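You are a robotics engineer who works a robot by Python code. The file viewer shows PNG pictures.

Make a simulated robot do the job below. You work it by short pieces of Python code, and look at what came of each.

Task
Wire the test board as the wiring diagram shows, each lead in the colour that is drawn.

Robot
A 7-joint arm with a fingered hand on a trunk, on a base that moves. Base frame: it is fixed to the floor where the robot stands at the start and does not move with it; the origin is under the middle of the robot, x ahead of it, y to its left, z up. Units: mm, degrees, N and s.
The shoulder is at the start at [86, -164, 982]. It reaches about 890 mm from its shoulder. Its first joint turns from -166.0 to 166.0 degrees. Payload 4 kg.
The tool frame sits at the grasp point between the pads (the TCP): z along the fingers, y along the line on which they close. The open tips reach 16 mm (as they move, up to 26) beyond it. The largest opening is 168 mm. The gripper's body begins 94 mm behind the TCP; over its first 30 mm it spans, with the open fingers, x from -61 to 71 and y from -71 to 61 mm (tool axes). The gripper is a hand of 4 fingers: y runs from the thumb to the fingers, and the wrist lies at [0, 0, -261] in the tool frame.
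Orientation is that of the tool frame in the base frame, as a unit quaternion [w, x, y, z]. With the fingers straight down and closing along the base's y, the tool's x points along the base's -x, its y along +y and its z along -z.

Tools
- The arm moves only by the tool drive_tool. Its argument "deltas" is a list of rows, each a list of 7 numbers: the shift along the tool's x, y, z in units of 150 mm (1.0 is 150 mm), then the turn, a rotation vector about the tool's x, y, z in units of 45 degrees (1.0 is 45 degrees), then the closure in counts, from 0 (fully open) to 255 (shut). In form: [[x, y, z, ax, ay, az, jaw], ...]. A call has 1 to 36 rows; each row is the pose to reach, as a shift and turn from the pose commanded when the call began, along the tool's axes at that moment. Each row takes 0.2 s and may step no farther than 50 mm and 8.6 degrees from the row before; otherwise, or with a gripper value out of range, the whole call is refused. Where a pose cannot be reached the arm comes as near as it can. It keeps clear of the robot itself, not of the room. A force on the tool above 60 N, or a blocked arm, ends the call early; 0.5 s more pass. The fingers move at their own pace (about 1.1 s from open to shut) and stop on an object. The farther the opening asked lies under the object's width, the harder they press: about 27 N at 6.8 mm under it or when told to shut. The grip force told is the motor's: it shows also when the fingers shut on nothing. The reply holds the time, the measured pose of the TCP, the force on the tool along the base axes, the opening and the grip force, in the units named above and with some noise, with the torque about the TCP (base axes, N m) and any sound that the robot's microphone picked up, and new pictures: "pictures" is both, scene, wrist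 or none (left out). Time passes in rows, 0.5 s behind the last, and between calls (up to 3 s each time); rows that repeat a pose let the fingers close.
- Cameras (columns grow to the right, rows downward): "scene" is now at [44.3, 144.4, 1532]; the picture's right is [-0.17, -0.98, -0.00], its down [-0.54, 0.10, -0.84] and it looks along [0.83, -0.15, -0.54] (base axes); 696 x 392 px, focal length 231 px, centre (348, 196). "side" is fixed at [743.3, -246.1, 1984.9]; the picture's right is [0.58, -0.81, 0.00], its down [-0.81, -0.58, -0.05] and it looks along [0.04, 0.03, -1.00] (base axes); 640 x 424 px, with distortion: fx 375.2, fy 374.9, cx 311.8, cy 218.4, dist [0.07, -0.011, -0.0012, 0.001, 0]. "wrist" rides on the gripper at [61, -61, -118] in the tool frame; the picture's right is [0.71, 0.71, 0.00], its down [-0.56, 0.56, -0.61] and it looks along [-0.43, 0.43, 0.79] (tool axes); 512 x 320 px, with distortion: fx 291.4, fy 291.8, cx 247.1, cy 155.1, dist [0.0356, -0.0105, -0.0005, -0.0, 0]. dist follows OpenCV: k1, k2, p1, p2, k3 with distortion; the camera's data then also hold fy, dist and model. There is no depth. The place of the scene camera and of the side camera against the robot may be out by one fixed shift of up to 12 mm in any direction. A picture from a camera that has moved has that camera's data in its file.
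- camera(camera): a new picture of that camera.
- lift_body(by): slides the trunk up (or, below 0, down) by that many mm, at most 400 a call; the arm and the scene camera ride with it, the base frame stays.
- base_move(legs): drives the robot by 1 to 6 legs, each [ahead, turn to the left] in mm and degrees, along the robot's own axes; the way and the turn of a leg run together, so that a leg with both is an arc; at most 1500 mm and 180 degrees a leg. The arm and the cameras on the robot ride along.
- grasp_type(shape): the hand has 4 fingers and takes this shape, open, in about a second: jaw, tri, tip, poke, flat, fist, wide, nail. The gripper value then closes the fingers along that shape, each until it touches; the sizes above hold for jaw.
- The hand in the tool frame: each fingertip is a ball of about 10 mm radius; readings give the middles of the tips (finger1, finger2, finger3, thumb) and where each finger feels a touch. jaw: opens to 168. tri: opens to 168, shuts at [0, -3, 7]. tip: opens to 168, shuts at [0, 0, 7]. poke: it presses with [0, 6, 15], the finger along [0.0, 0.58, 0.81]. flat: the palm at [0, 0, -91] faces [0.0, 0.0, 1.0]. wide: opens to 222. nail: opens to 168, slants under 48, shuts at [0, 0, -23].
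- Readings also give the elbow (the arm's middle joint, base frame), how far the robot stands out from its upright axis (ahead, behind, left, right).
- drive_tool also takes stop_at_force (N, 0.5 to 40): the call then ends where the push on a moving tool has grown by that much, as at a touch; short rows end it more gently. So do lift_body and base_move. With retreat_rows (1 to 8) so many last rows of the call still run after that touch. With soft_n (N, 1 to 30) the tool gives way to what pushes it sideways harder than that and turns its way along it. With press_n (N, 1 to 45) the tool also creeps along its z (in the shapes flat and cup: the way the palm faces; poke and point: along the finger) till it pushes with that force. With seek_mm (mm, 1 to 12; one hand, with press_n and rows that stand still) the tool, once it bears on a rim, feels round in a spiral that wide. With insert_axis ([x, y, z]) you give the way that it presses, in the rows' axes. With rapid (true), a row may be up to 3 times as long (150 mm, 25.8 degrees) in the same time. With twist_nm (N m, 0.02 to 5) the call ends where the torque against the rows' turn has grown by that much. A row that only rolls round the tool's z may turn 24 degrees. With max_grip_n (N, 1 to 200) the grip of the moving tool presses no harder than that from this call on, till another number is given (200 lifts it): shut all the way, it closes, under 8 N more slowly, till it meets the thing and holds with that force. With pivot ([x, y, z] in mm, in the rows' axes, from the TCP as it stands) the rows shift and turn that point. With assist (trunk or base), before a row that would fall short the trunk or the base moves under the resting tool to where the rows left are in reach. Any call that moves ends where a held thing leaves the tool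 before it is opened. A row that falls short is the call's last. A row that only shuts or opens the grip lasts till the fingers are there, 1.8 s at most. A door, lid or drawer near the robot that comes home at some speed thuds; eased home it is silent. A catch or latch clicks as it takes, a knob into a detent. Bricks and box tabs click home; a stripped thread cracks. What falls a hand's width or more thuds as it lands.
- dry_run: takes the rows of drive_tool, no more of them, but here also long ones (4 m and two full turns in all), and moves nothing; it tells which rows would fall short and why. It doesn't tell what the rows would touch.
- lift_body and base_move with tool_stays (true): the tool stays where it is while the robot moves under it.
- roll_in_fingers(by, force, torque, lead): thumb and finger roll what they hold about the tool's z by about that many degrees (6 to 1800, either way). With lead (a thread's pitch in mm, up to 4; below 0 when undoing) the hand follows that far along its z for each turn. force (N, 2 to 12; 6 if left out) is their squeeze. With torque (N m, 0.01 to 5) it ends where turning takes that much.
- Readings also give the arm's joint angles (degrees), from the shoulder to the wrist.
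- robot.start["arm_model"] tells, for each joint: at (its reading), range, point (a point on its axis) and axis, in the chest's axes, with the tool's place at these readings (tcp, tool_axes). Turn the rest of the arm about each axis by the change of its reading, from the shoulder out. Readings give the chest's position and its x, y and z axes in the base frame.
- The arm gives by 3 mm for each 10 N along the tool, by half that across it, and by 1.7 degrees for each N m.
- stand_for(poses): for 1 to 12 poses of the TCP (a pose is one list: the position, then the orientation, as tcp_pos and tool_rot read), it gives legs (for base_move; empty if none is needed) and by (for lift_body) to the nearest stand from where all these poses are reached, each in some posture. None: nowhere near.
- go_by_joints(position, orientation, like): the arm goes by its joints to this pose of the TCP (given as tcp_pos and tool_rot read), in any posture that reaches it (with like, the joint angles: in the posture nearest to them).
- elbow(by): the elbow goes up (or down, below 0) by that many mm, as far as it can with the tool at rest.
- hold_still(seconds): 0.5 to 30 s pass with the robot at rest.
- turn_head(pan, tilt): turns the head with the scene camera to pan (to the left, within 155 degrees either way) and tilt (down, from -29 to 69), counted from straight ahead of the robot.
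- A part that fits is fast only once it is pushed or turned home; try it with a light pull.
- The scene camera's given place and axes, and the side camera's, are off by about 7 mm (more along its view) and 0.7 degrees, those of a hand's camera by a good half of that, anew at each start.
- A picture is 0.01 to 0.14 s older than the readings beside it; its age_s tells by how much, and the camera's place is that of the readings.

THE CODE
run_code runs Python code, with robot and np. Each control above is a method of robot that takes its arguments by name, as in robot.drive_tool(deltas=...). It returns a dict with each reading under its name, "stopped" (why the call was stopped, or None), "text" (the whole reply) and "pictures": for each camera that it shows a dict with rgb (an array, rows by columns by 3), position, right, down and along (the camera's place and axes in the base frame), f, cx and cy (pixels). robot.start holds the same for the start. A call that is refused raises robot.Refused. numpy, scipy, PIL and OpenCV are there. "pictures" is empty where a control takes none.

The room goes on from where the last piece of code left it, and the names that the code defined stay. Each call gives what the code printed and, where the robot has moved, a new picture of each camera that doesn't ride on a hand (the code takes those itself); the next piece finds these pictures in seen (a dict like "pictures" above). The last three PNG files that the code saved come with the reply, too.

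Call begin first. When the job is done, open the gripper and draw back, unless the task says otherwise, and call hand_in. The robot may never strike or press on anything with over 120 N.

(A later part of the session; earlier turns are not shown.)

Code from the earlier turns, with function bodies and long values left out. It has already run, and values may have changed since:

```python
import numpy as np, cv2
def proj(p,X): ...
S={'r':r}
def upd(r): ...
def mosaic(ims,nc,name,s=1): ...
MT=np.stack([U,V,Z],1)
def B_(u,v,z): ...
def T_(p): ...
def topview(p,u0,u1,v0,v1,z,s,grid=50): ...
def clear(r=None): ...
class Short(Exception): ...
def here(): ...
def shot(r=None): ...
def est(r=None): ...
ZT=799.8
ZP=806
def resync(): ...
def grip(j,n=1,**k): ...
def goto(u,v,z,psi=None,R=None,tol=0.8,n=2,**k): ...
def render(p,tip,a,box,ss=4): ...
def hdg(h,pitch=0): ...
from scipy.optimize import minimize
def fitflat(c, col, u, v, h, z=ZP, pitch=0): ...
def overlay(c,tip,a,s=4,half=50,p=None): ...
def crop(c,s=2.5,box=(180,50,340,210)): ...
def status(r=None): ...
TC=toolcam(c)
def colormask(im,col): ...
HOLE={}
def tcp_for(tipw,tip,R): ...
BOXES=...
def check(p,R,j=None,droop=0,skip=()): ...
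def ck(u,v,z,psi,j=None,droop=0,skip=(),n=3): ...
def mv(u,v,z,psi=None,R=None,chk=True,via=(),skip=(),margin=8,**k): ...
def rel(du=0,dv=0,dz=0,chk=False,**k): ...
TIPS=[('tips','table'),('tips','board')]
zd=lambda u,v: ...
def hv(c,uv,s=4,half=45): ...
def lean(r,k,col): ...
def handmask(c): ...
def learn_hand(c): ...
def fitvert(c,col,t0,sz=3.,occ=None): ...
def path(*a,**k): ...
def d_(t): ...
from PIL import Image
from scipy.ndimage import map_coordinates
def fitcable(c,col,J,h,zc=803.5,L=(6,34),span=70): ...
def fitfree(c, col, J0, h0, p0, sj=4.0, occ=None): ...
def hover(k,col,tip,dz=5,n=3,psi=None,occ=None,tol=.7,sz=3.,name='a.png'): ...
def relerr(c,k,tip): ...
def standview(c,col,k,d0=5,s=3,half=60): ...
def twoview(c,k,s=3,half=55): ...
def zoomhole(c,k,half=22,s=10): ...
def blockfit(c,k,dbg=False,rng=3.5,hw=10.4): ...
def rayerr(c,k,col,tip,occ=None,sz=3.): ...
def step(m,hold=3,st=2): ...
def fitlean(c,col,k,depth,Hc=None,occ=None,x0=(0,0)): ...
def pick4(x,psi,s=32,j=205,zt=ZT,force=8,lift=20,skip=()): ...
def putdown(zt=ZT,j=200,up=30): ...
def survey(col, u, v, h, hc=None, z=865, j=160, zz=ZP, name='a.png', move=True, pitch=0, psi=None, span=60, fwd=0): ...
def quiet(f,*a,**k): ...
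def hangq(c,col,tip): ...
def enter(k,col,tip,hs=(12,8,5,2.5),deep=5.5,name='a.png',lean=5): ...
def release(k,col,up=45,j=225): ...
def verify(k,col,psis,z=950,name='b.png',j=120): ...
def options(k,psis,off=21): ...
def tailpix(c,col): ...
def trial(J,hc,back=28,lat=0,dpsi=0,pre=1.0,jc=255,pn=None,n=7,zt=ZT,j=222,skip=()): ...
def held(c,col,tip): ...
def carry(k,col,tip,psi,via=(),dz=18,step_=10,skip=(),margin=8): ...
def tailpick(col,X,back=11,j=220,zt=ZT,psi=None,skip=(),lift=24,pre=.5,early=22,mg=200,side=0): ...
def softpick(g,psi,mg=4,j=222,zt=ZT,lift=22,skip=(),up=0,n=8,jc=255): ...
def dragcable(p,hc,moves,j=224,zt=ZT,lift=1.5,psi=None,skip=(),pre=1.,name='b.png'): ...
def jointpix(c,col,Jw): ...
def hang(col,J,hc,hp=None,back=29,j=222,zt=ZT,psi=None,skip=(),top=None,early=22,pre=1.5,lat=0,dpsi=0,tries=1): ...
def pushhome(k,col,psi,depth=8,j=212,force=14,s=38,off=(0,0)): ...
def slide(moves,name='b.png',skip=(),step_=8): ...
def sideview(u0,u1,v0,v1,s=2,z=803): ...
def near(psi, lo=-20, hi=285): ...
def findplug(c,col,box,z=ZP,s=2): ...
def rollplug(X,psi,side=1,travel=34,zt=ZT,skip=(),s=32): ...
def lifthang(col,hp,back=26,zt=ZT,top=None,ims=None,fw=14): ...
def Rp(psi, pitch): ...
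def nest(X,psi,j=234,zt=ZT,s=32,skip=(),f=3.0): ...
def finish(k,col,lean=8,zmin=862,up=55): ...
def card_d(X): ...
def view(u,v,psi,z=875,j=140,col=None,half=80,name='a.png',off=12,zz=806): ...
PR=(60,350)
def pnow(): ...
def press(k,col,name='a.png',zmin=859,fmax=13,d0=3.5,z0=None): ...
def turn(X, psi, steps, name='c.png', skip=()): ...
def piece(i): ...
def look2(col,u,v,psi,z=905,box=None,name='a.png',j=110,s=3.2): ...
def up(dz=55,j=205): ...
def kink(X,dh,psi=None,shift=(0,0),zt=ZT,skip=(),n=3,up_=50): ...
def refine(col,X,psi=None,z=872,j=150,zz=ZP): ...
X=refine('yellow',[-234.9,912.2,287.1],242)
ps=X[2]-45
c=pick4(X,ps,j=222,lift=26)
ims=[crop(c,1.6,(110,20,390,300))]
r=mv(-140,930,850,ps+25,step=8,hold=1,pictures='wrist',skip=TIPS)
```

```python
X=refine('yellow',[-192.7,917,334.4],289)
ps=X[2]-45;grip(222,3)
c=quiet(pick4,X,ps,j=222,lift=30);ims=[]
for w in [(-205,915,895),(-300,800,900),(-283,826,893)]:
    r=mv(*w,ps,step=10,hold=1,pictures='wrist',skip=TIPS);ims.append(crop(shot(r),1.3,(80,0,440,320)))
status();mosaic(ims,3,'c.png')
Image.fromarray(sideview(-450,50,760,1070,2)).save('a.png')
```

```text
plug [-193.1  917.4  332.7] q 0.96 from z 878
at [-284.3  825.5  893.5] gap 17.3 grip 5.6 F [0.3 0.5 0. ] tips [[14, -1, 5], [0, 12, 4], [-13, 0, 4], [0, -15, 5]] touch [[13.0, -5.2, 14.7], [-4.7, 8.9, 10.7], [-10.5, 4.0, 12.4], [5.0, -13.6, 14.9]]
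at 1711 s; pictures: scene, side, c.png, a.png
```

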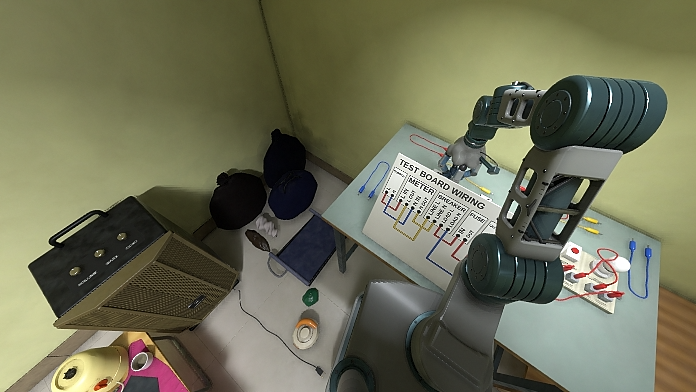

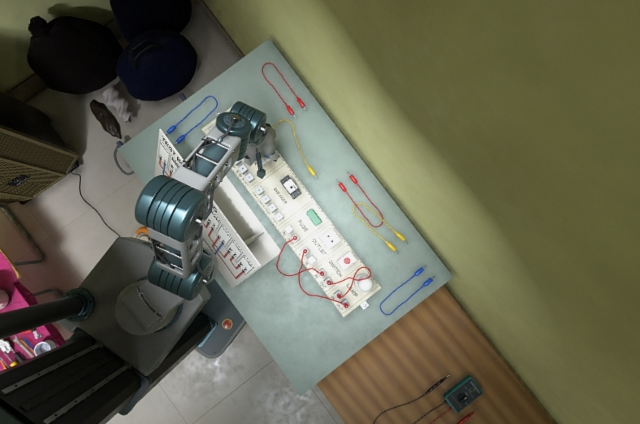

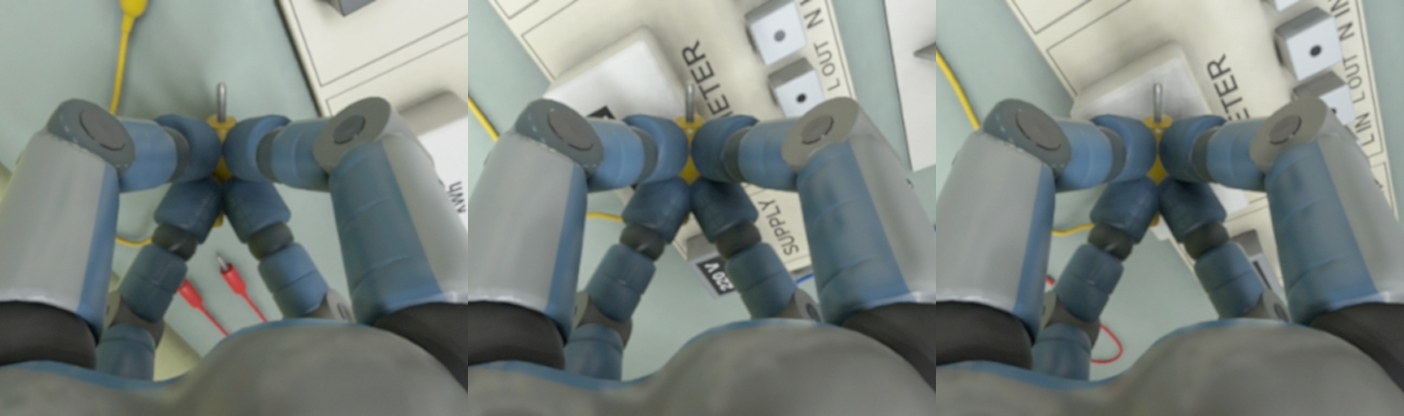

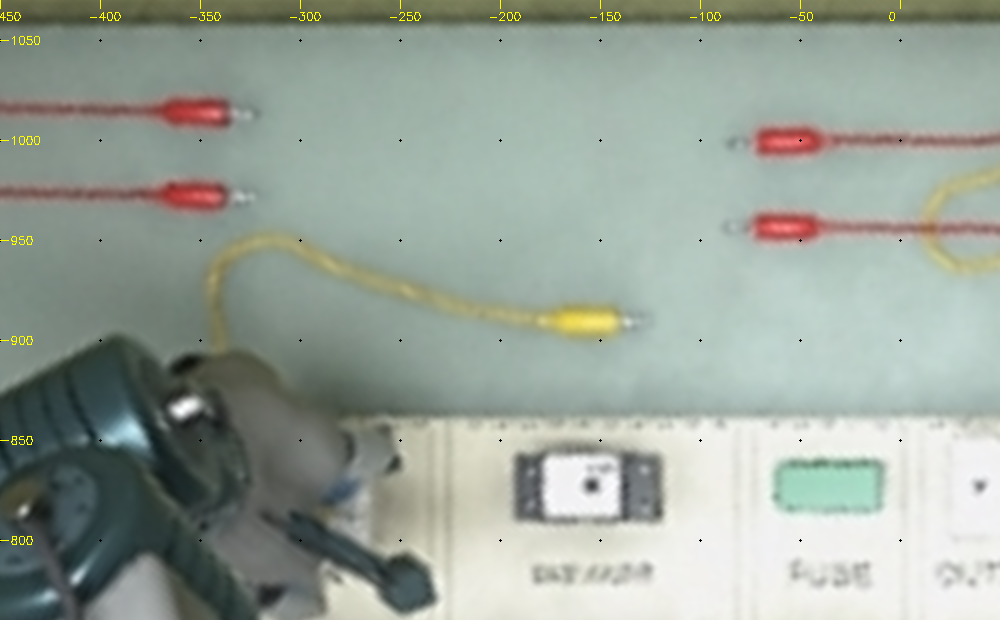

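```python
ZM=860.
h=here();r=mv(h[0],h[1],ZM+14,chk=False,step=3,stop_at_force=1.5);print(est(),r['stopped'])
grip(215,3,max_grip_n=200);r=rel(dz=45,step=8,hold=1);resync()
r=mv(-305,850,930,225,j=150,hold=2,pictures='wrist');c1=shot(r)
r=mv(-310,860,930,300,j=150,hold=2,pictures='wrist');c2=shot(r)
mosaic([c1['rgb'],c2['rgb']],2,'a.png',1.5)
print(findplug(c1,'yellow',(-370,-230,780,900),866),findplug(c2,'yellow',(-370,-230,780,900),866))
mosaic([topview(c,-380,-240,780,940,866,4,25) for c in (c1,c2)],2,'b.png')
```

```text
[-283.2  825.1  873.3] None
[array([-277.7,  821.5,  319.6])] [array([-276.3,  826.1,  319.3])]
at 1721 s; pictures: scene, side, a.png, b.png
```

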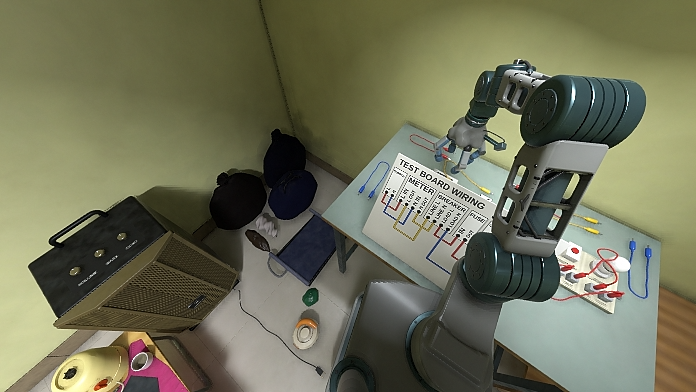

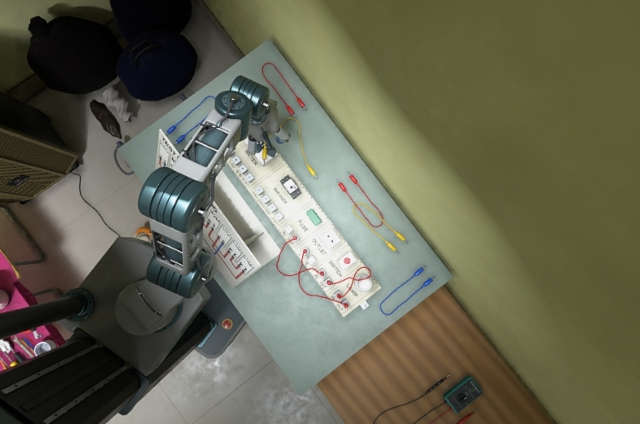

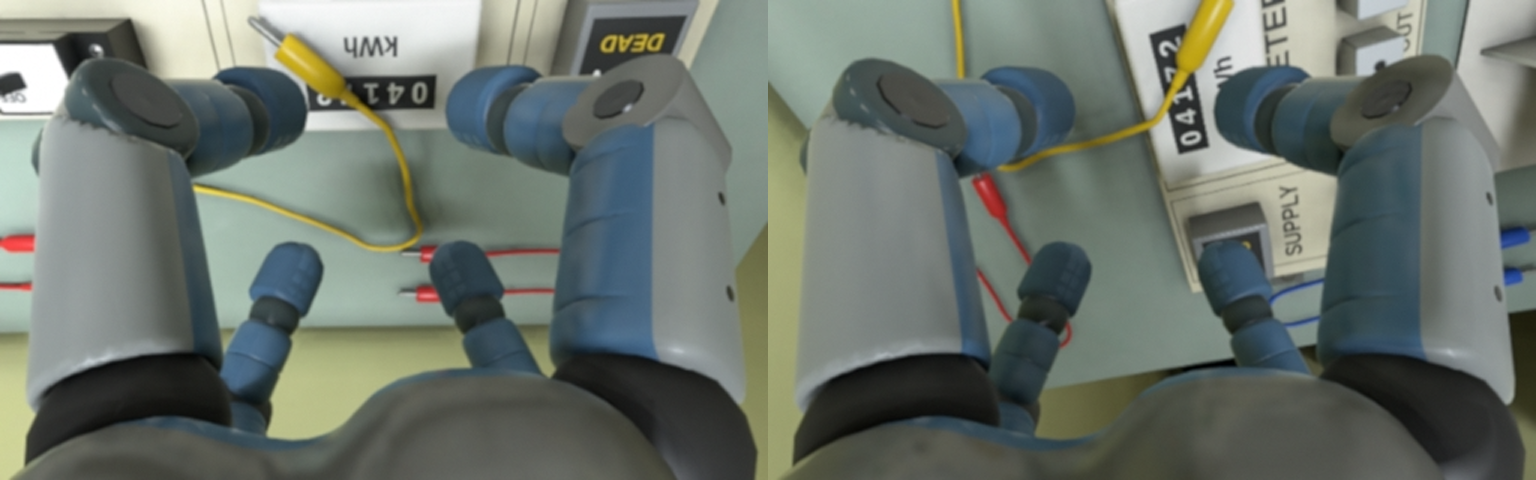

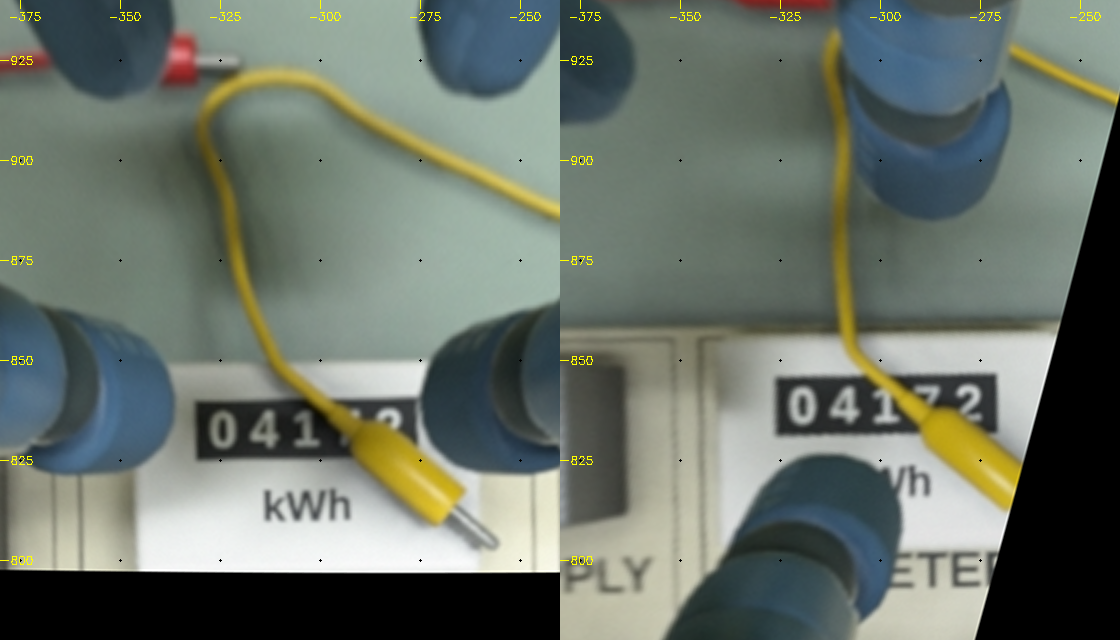

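```python
def trace(views,col,P0,h,ss,zr,lat=18):
    # cross sections at distances ss behind P0 (cable heading h toward the plug): best (lateral, z)
    a=T_(hdg(h))[:2];n=np.array([-a[1],a[0]]);Ms=[cv2.GaussianBlur(colormask(c['rgb'],col),(0,0),1.2) for c in views];out=[]
    O,Z=np.meshgrid(np.arange(-lat,lat+.1,.5),np.arange(zr[0],zr[1],.5))
    for s in ss:
        P=np.c_[np.array(P0[:2])-s*a+O.reshape(-1,1)*n,Z.ravel()];sc=1
        for c,M in zip(views,Ms):
            uv=proj(c,P@MT.T);sc=sc*map_coordinates(M,[uv[:,1],uv[:,0]],order=1)
        w=np.clip(sc-.7*sc.max(),0,None);out.append([*(w@P/max(w.sum(),1e-9)),sc.max()])
    return np.array(out)
def plug3d(views,col,X,z):
    best=None
    for zz in np.arange(z-10,z+10.1,2):
        xs=[fitflat(c,col,*X,zz)[0] for c in views];d=np.hypot(*(xs[0]-xs[1])[:2])
        if best is None or d<best[0]:best=(d,zz,np.mean(xs,0))
    return best
print(plug3d([c1,c2],'yellow',[-277,824,319.5],862))
print(np.round(trace([c1,c2],'yellow',(-310,850),280,range(0,70,8),(800,880)),1))
```

```text
(np.float64(1.5827364098382577), np.float64(858.0), array([-276.6,  824.1,  320.8]))
[[-308.3  850.3  857.     0.9]
 [-312.8  857.6  854.8    0.9]
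 [-315.6  865.3  850.4    0.9]
 [-318.3  872.9  846.     0.9]
 [-320.6  880.6  842.4    0.9]
 [-322.4  888.4  838.6    0.9]
 [-324.1  896.3  834.6    0.9]
 [-325.2  904.2  831.2    0.9]
 [-324.9  912.4  831.4    0.9]]
at 1721 s; pictures: none, as the robot has not moved
```

```python
BOXES['meter']=((-356,797,810),(-252,855,855))
Pc=np.array([-321.4,884,840.7]);R=Rp(240,-26);zt_=T_(R[:,2]);t=Pc-7*zt_;print(t,zt_)
r=mv(*(t-45*zt_),R=R,j=218,step=12,hold=1,skip=TIPS)
r=goto(*(t-22*zt_),R=R,step=6,hold=1,skip=TIPS,margin=3,pictures='wrist');ims=[crop(shot(),2,(130,0,370,260))]
r=mv(*t,R=R,step=4,hold=1,skip=TIPS,margin=2,stop_at_force=2,pictures='wrist');ims.append(crop(shot(r),2,(130,0,370,260)));status()
r=grip(255,7,max_grip_n=6,pictures='wrist');ims.append(crop(shot(r),2,(130,0,370,260)));status()
mosaic(ims,3,'a.png')
```

```text
[-322.2  887.   847. ] [ 0.1 -0.4 -0.9]
Traceback (most recent call last):
  File "code226", line 3, in <module>
    r=mv(*(t-45*zt_),R=R,j=218,step=12,hold=1,skip=TIPS)
  File "code67", line 69, in mv
    if w[0]<0: raise Short('would touch: '+str(w))
               ^^^^^^^^^^^^^^^^^^^^^^^^^^^^^^^^^^^
Short: would touch: (-16.5, 'wrist', 'wall', array([-327.3,  906. ,  887.4]))
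at 1721 s; pictures: none, as the robot has not moved
```

```python
Pc=np.array([-321.8,886,839.7]);R=Rp(240,-15);zt_=T_(R[:,2]);t=Pc-7*zt_;print(t,check(B_(*t),R,220,0,TIPS)[:3])
r=mv(*(t+[0,0,45]),R=R,j=220,step=12,hold=1,skip=TIPS)
r=goto(*(t+[0,0,22]),R=R,step=6,hold=1,skip=TIPS,margin=3,pictures='wrist');ims=[crop(shot(),2,(130,0,370,260))]
r=mv(*t,R=R,step=4,hold=1,skip=TIPS,margin=0,stop_at_force=2,pictures='wrist');ims.append(crop(shot(r),2,(130,0,370,260)));status()
r=grip(255,7,max_grip_n=6,pictures='wrist');ims.append(crop(shot(r),2,(130,0,370,260)));status()
mosaic(ims,3,'a.png')
```

```text
[-322.3  887.8  846.5] [(0.4, 'f1', 'meter'), (27.4, 'f1', 'board'), (33.2, 'f3', 'table')]
at [-322.2  887.   850.5] gap 22.2 grip 0.2 F [0.2 2.8 0.2] tips [[20, 0, 5], [0, 21, 7], [-21, -1, 7], [0, -21, 7]] touch [[28.7, -4.4, 7.6], None, None, None] 
at [-322.4  886.9  850.6] gap 0.1 grip 5.6 F [-0.   0.4  0.1] tips [[11, 0, 10], [-1, 9, 10], [-10, 0, 10], [1, -10, 8]] touch None
at 1729 s; pictures: scene, side, a.png
```

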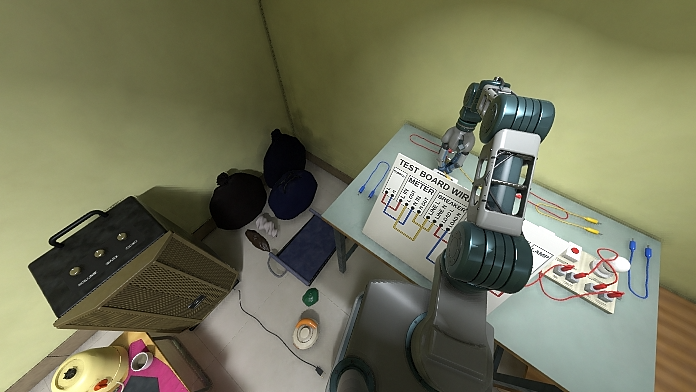

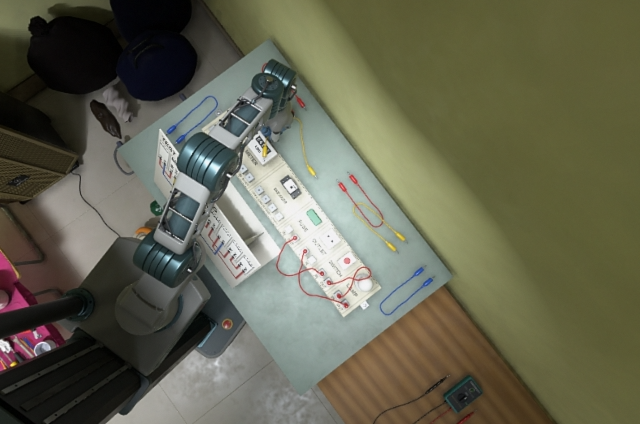

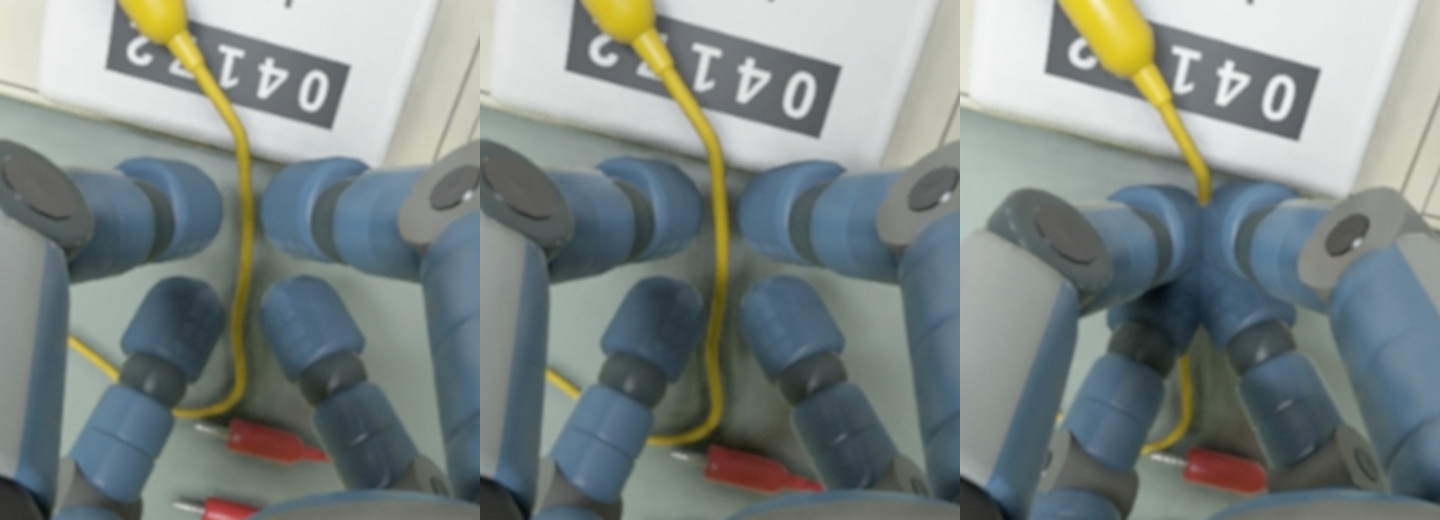

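```python
resync();ims=[]
for m in ([0,0,14],[2,-8,14],[2,-10,14]):
    r=rel(*m,step=4,hold=2,pictures='wrist');ims.append(crop(shot(r),2,(130,0,370,260)));status()
mosaic(ims,3,'a.png')
```

```text
at [-322.4  886.8  865.2] gap 0.1 grip 5.6 F [ 0.1 -0.   0.5] tips [[11, 0, 10], [-1, 9, 10], [-10, 0, 10], [1, -10, 8]] touch None 
at [-319.9  878.3  879.7] gap 0.1 grip 5.6 F [ 0.1 -0.  -0.2] tips [[11, 0, 10], [-1, 9, 10], [-10, 0, 10], [1, -10, 8]] touch None 
at [-316.7  869.6  893.3] gap 0.1 grip 6.1 F [-0.1 -0.3 -0.3] tips [[11, 0, 10], [-1, 9, 10], [-10, 0, 10], [1, -10, 8]] touch None
at 1734 s; pictures: scene, side, a.png
```

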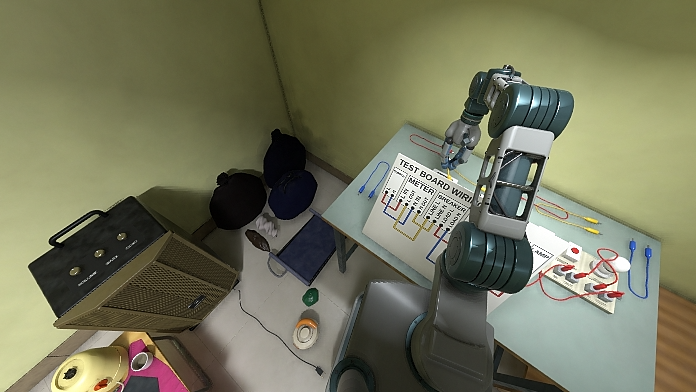

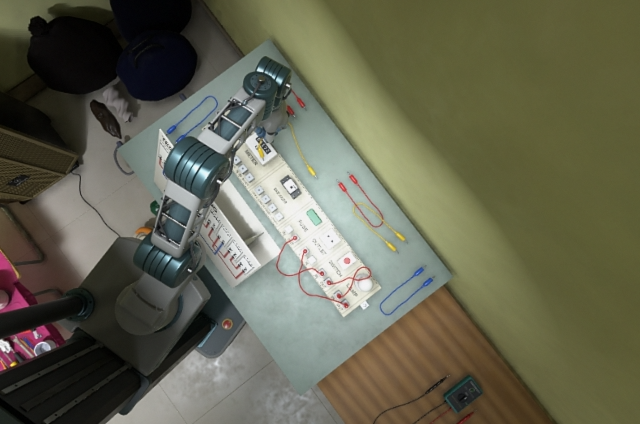

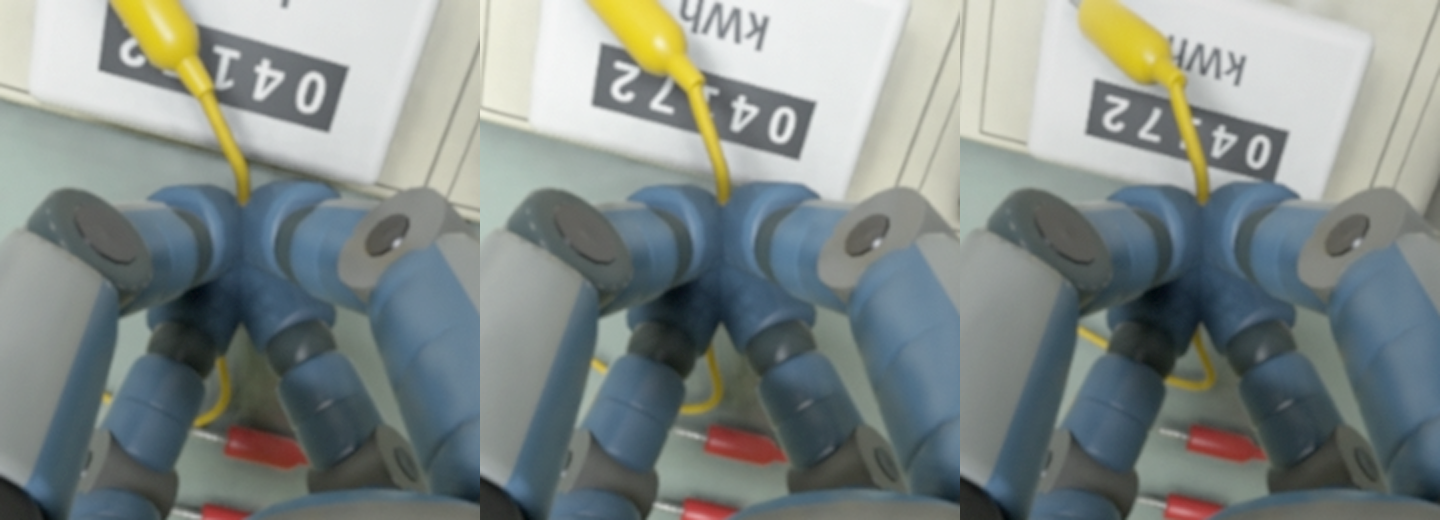

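```python
ims=[]
r=mv(-308,858,915,R=Rp(240,-8),step=4,ang=3,hold=2,pictures='wrist');ims.append(crop(shot(r),2,(130,0,370,260)))
r=mv(-300,850,945,240,step=4,ang=3,hold=6,pictures='wrist');c=shot(r);ims.append(crop(c,2,(130,0,370,260)));status()
tip,g=fitvert(c,'yellow',np.array([28,-28,72.]),3.);print(hangq(c,'yellow',tip))
ims.append(overlay(c,tip,g,4,65,p=TC))
mosaic(ims,3,'a.png')
```

```text
at [-299.5  849.4  946.1] gap 0.1 grip 5.4 F [-0.1 -0.1 -0.2] tips [[11, 0, 10], [-1, 9, 10], [-10, 0, 10], [1, -10, 8]] touch None 
tip [ 29.3 -33.4  73.5] world [-285.9  806.8  872.6]
(0.8521867394447327, 0.1421733945608139)
at 1739 s; pictures: scene, side, a.png
```

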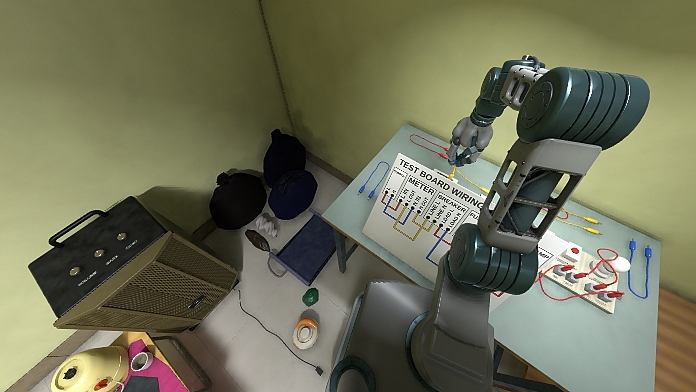

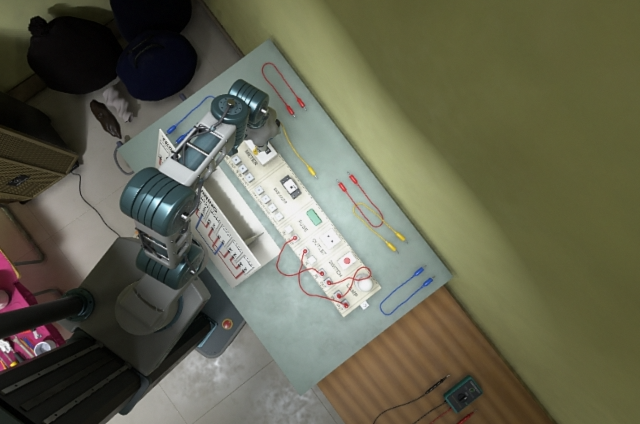

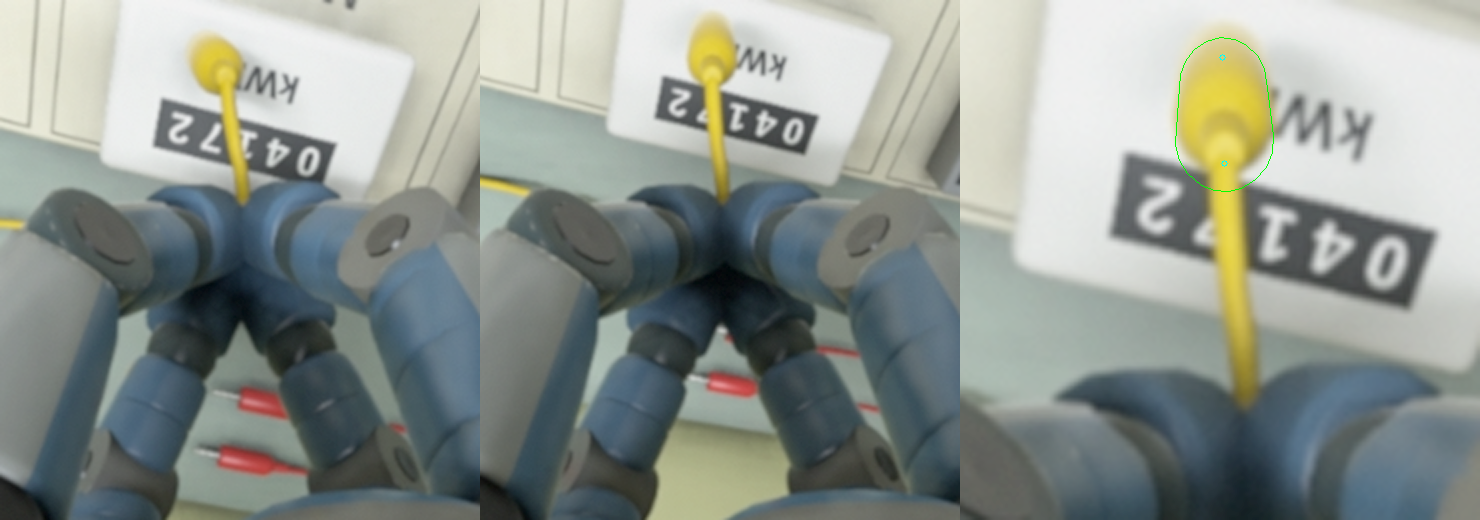

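```python
r=upd(robot.hold_still(seconds=3));ims=[]
for i in range(3):
    c=shot();t,g=fitvert(c,'yellow',np.array([29,-33,80.]),25.);print(hangq(c,'yellow',t));ims.append(overlay(c,t,g,6,38,p=TC))
mosaic(ims,3,'a.png')
```

```text
tip [ 27.9 -32.1  82.2] world [-286.3  808.5  863.8]
(0.8976993560791016, 0.1696382313966751)
tip [ 28.  -32.1  81.8] world [-286.4  808.5  864.3]
(0.8950977325439453, 0.17033696174621582)
tip [ 27.9 -32.1  82.3] world [-286.3  808.5  863.7]
(0.897461473941803, 0.17014966905117035)
at 1742 s; pictures: scene, side, a.png
```

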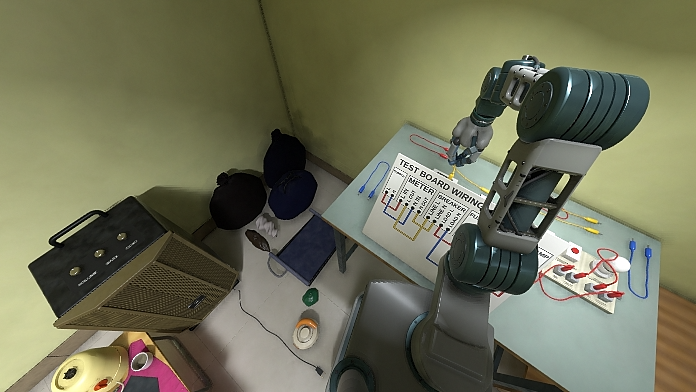

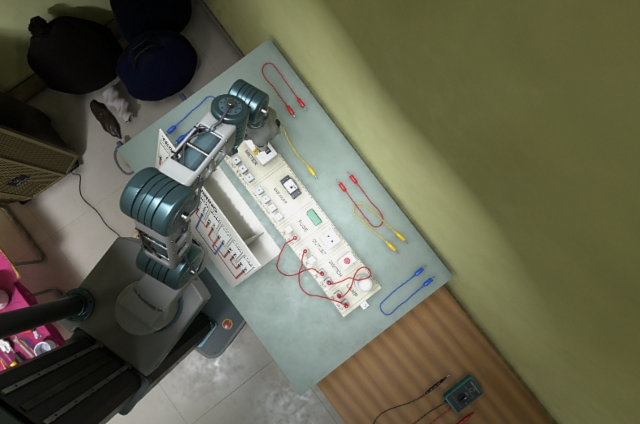

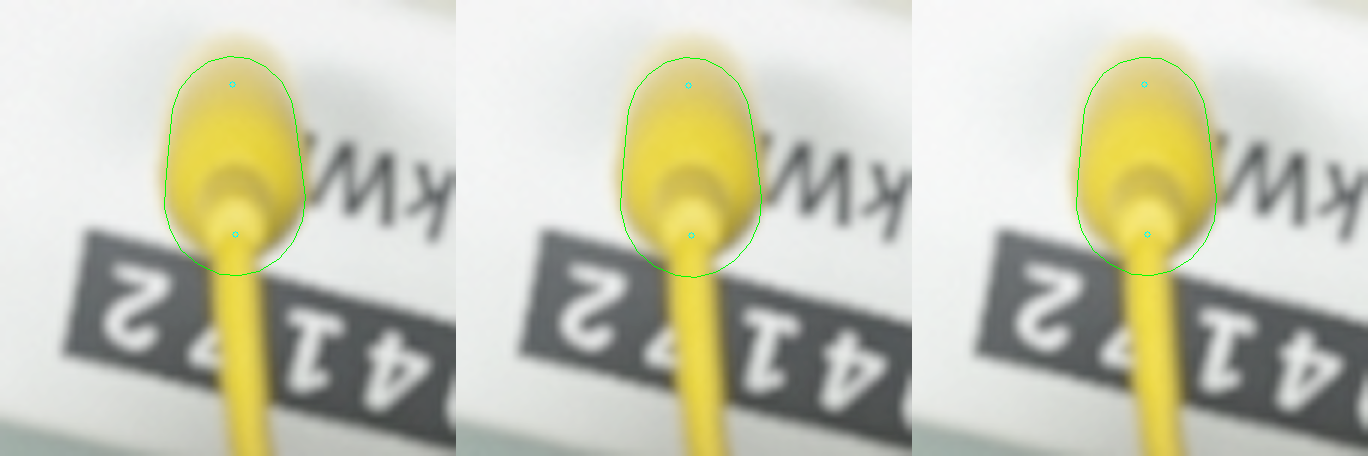

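```python
uv=proj(TC,t-25*g)[0].astype(int);print(uv)
im=c['rgb'].astype(int)
for y in range(uv[1]-26,uv[1]+24,2): print(y,im[y,uv[0]].tolist(),end='; ')
print();print([im[uv[1],x].tolist() for x in range(uv[0]-16,uv[0]+17,2)])
print('board',im[10,150],im[40,130],'table',im[110,170])
def ymask2(im):
    f=im.astype(np.float32)+6;return (np.minimum(f[...,0],f[...,1]+25)-f[...,2])/f.sum(2)
m=ymask2(c['rgb']);print(m[10,150],m[40,130],m[110,170])
mosaic([c['rgb'],np.repeat((np.clip(m/.3,0,1)*255).astype(np.uint8)[...,None],3,2)],2,'a.png',1.5)
```

```text
[245  24]
-2 [94, 95, 87]; 0 [244, 246, 245]; 2 [242, 244, 243]; 4 [242, 242, 231]; 6 [231, 225, 190]; 8 [224, 211, 155]; 10 [215, 199, 126]; 12 [213, 192, 103]; 14 [213, 189, 84]; 16 [216, 190, 69]; 18 [222, 195, 55]; 20 [228, 202, 47]; 22 [231, 204, 42]; 24 [232, 207, 43]; 26 [227, 202, 48]; 28 [195, 169, 44]; 30 [195, 169, 51]; 32 [208, 183, 51]; 34 [240, 218, 81]; 36 [240, 220, 86]; 38 [231, 208, 61]; 40 [227, 201, 38]; 42 [232, 206, 40]; 44 [232, 206, 42]; 46 [234, 208, 43]; 
[[232, 235, 233], [233, 236, 232], [230, 225, 194], [214, 194, 99], [225, 199, 62], [232, 206, 51], [231, 205, 43], [232, 207, 43], [232, 207, 43], [231, 205, 42], [228, 201, 37], [223, 197, 36], [215, 187, 39], [197, 171, 53], [161, 145, 79], [160, 161, 144], [200, 205, 200]]
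board [237 236 214] [226 227 205] table [70 71 66]
0.032624114 0.03106509 0.017777778
at 1742 s; pictures: a.png
```

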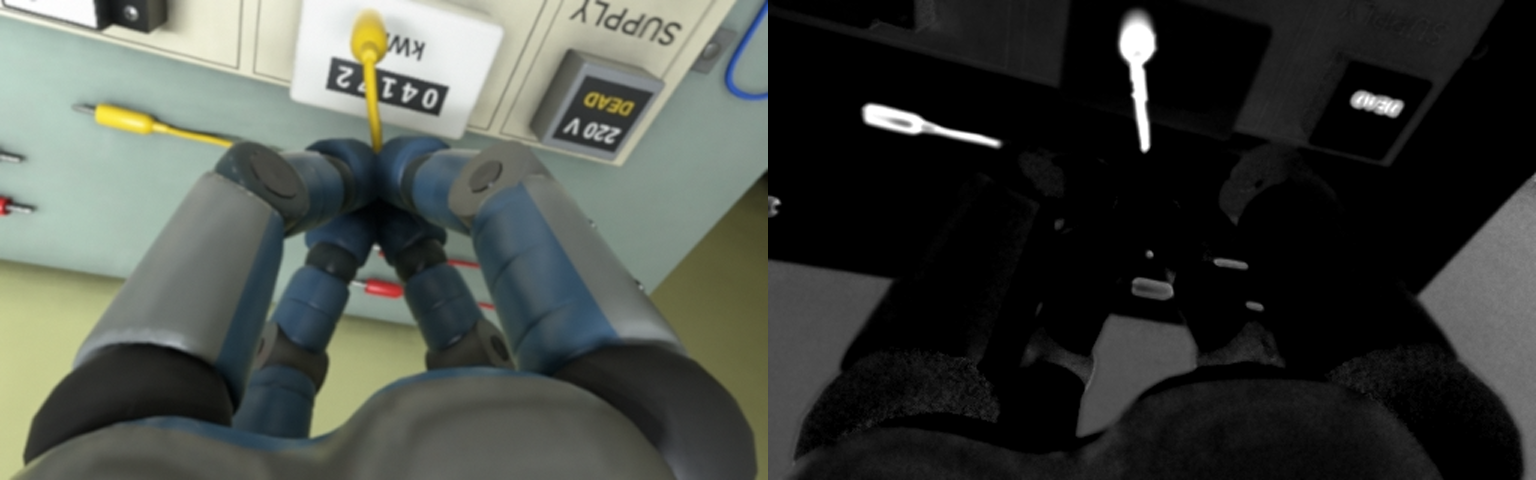

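```python
_cm=colormask
def colormask(im,col):
    if col=='yellow':
        f=im.astype(np.float32)+6;m=(np.minimum(f[...,0],f[...,1]+25)-f[...,2])/f.sum(2)
        return np.clip((m-.05)/.08,0,1)
    return _cm(im,col)
KO=cv2.getStructuringElement(cv2.MORPH_ELLIPSE,(13,13))
def opn(M): return cv2.morphologyEx(M.astype(np.float32),cv2.MORPH_OPEN,KO)
_fitvert=fitvert
def fitvert(c,col,t0,sz=3.,occ=None):
    g=c['tR'].T@np.array([0,0,-1.])
    uv=proj(TC,np.array(t0)-30*g)[0].astype(int);box=(max(0,uv[0]-40),max(0,uv[1]-40),min(512,uv[0]+40),min(320,uv[1]+40))
    M=opn(cv2.morphologyEx(colormask(c['rgb'],col)[box[1]:box[3],box[0]:box[2]],cv2.MORPH_CLOSE,np.ones((3,3),np.uint8)))
    def f(x):
        m=opn(render(TC,x[:3],g,box));return ((M-m)**2).sum()/10+((x[2]-t0[2])/sz)**2*.5+((x[:2]-t0[:2])**2).sum()/200
    best=None
    for d in ([0,0,0],[4,0,0],[-4,0,0],[0,4,0],[0,-4,0]):
        x0=np.array(t0,float)+d
        r=minimize(f,x0,method='Nelder-Mead',options=dict(initial_simplex=x0+np.vstack([np.zeros(3),np.diag([2,2,2])]),xatol=.1,fatol=.02))
        if best is None or r.fun<best.fun:best=r
    print('tip',best.x,'world',T_(c['tp']+c['tR']@best.x))
    return best.x,g
ims=[]
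for z,sz in ((70,25),(76,.3),(82,.3)):
    t,g=fitvert(c,'yellow',np.array([29,-33,z*1.]),sz);print(hangq(c,'yellow',t));ims.append(overlay(c,t,g,6,38,p=TC))
mosaic(ims,3,'a.png')
```

```text
tip [ 29.  -33.2  80.3] world [-285.9  807.1  865.8]
(0.9351077079772949, 0.17742350697517395)
tip [ 29.7 -34.   76. ] world [-285.6  806.   870. ]
(0.9134737253189087, 0.1516760289669037)
tip [ 28.6 -32.9  82. ] world [-286.   807.5  864. ]
(0.9430148601531982, 0.19034014642238617)
at 1742 s; pictures: a.png
```

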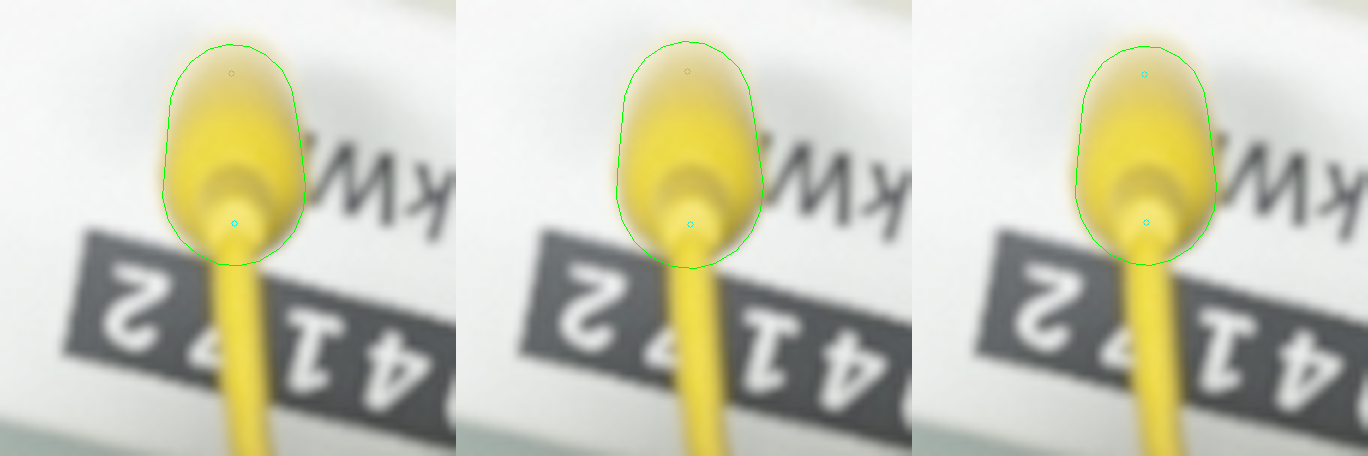

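```python
def gt(R): return R.T@np.array([0,0,-1.])
def carry2(k,col,tip,R,via=(),dz=16,step_=8,skip=(),margin=8):
    # via: (u,v,z,R); the joint is taken as fixed in the hand
    Jt=tip-57*gt(S['cR']);ims=[]
    for w in list(via)+[None]:
        if w is None: w=(*tcp_for(HOLE[k]+[0,0,dz],Jt+57*gt(R),R),R)
        r=mv(*w[:3],R=w[3],step=step_,ang=4,skip=skip,margin=margin);r=rel(hold=4,pictures='wrist');c=shot(r);ims.append(c['rgb'])
        tp=Jt+57*gt(w[3]);ok,t,q=held(c,col,tp);print('  via',np.round(w[:3]),'tip',t,np.round(q,2))
        if not ok: mosaic(ims,min(3,len(ims)),'a.png',.9);raise Short('plug not hanging')
        tip=np.r_[t[:2],tp[2]];Jt=tip-57*gt(w[3])
    S['c']=c;return tip
tip=np.array([28.7,-33,82.])
tip=carry2(4,'yellow',tip,Rp(238,-10),via=[(-318,815,945,Rp(240,-8))],margin=5)
c=S['c'];t2,e,d,hh,ov=rayerr(c,4,'yellow',tip,sz=.5)
mosaic([cv2.resize(ov,(480,480)),cv2.resize(c['rgb'],(768,480))[:,144:624],cv2.resize(blockfit(c,4,True)[2],(480,480))],3,'a.png');print(clear())
```

```text
via [-318  815  945] tip [ 21.7 -28.8  81.3] [1.  0.2]
  via [-337.  789.  928.] tip [ 20.2 -28.   81.1] [1.  0.2]
  tip [ 20.2 -28.   81.1] height 16.8 ray err [-0.9  0.7] block [1.  0.4] 0.21
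{'j2': 24, 'up': 100, 'fore': 146, 'hand': 98}
at 1747 s; pictures: scene, side, a.png
```

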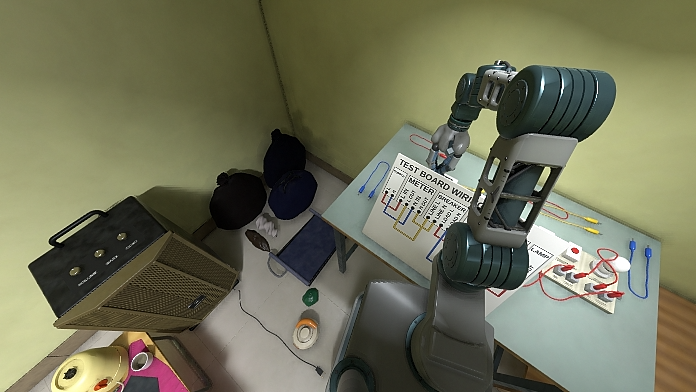

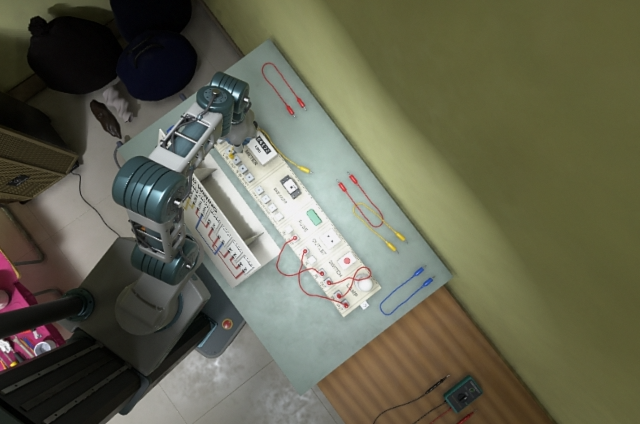

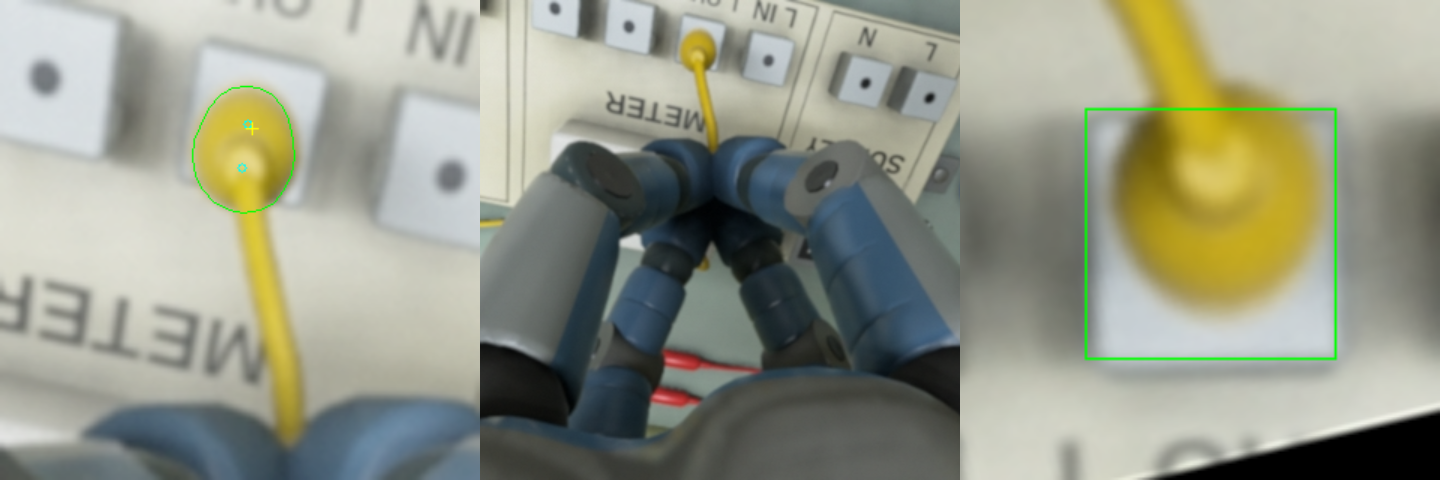

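```python
tip=enter(4,'yellow',tip,deep=8,lean=9)
```

```text
tip [ 20.2 -28.   81.1] height 16.8 ray err [-0.9  0.7] block [1.  0.4] 0.21
  tip [ 20.2 -28.   81.1] height 12.1 ray err [0.6 0.1] block [1.  0.5] 0.14
  tip [ 20.3 -28.   81. ] height 8.1 ray err [0.6 0.8] block [1.8 0.8] 0.21
  tip [ 20.4 -27.7  81.1] height 5.1 ray err [-0.2 -0.1] block [0.8 0.8] 0.21
  tip [ 20.4 -27.9  81.1] height 3.0 ray err [ 0.7 -1. ] block [1.2 0.4] 0.17
  tip [ 20.4 -27.9  81.1] height 2.4 ray err [ 0.1 -0.5] block [1.  0.2] 0.22
  tip [ 20.6 -27.7  81.1] height -8.3 ray err [-1.7 -0. ] block [1.  0.2] 0.26
at [-337.4  800.1  903. ] F [-0.1  0.5 -0.4]
at 1757 s; pictures: scene, side, a.png
```

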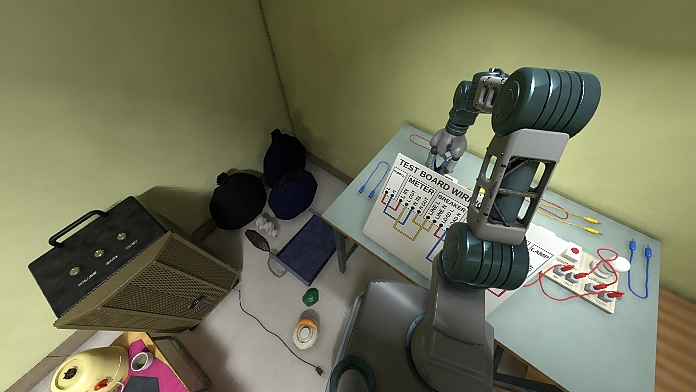

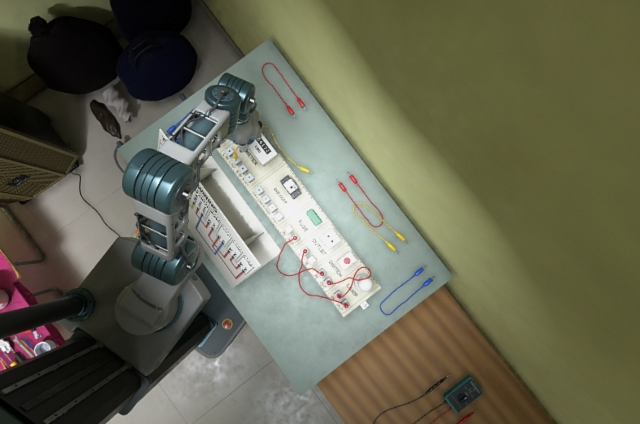

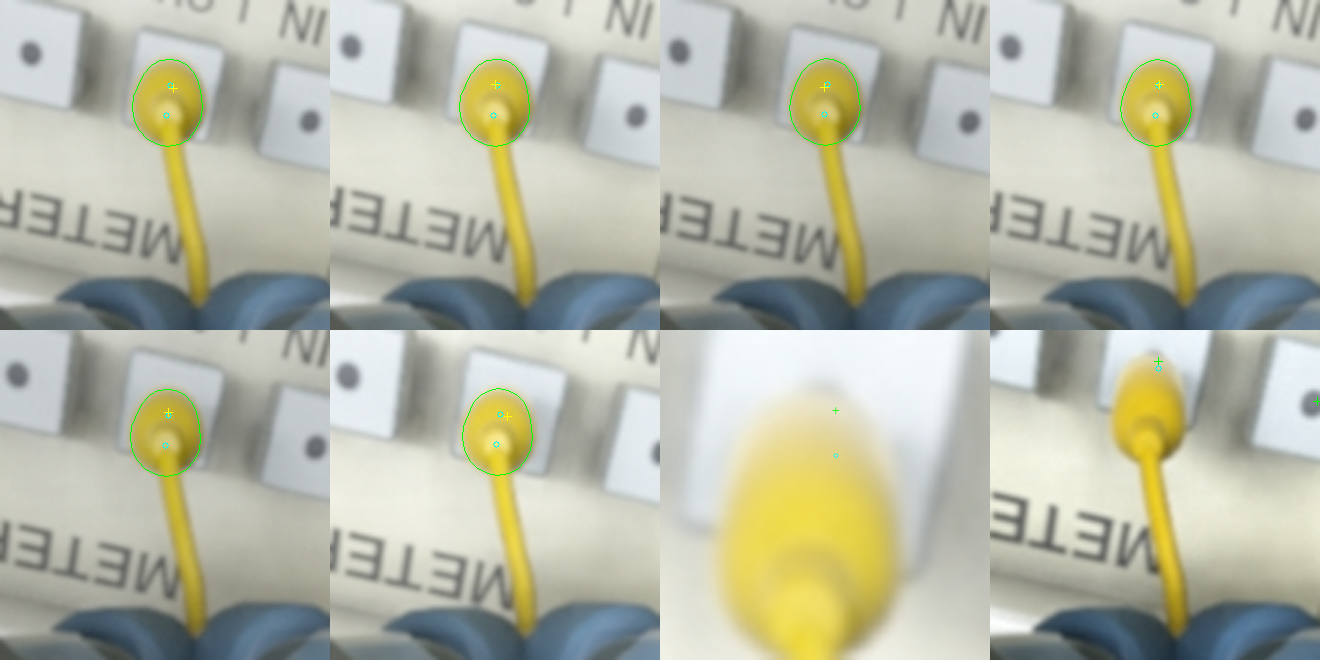

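```python
b=-T_(hdg(pnow()+45));ims=[]
c=step(b*6+[0,0,-2],3);ims.append(zoomhole(c,4,18,13))
c=step(b*5+[0,0,-2],3);ims.append(zoomhole(c,4,18,13));ims.append(cv2.resize(hv(c,proj(c,B_(*(HOLE[4]+[0,0,25])))[0],4,55),(468,468)))
mosaic(ims,3,'a.png');status();print(fitlean(c,'yellow',4,4)[0])
```

```text
at [-341.   810.9  898.7] gap 0.1 grip 6.3 F [ 0.3 -0.1  0. ] tips [[11, 0, 10], [-1, 9, 10], [-10, 0, 10], [1, -10, 8]] touch None 
[-10.   68.2]
at 1760 s; pictures: scene, side, a.png
```

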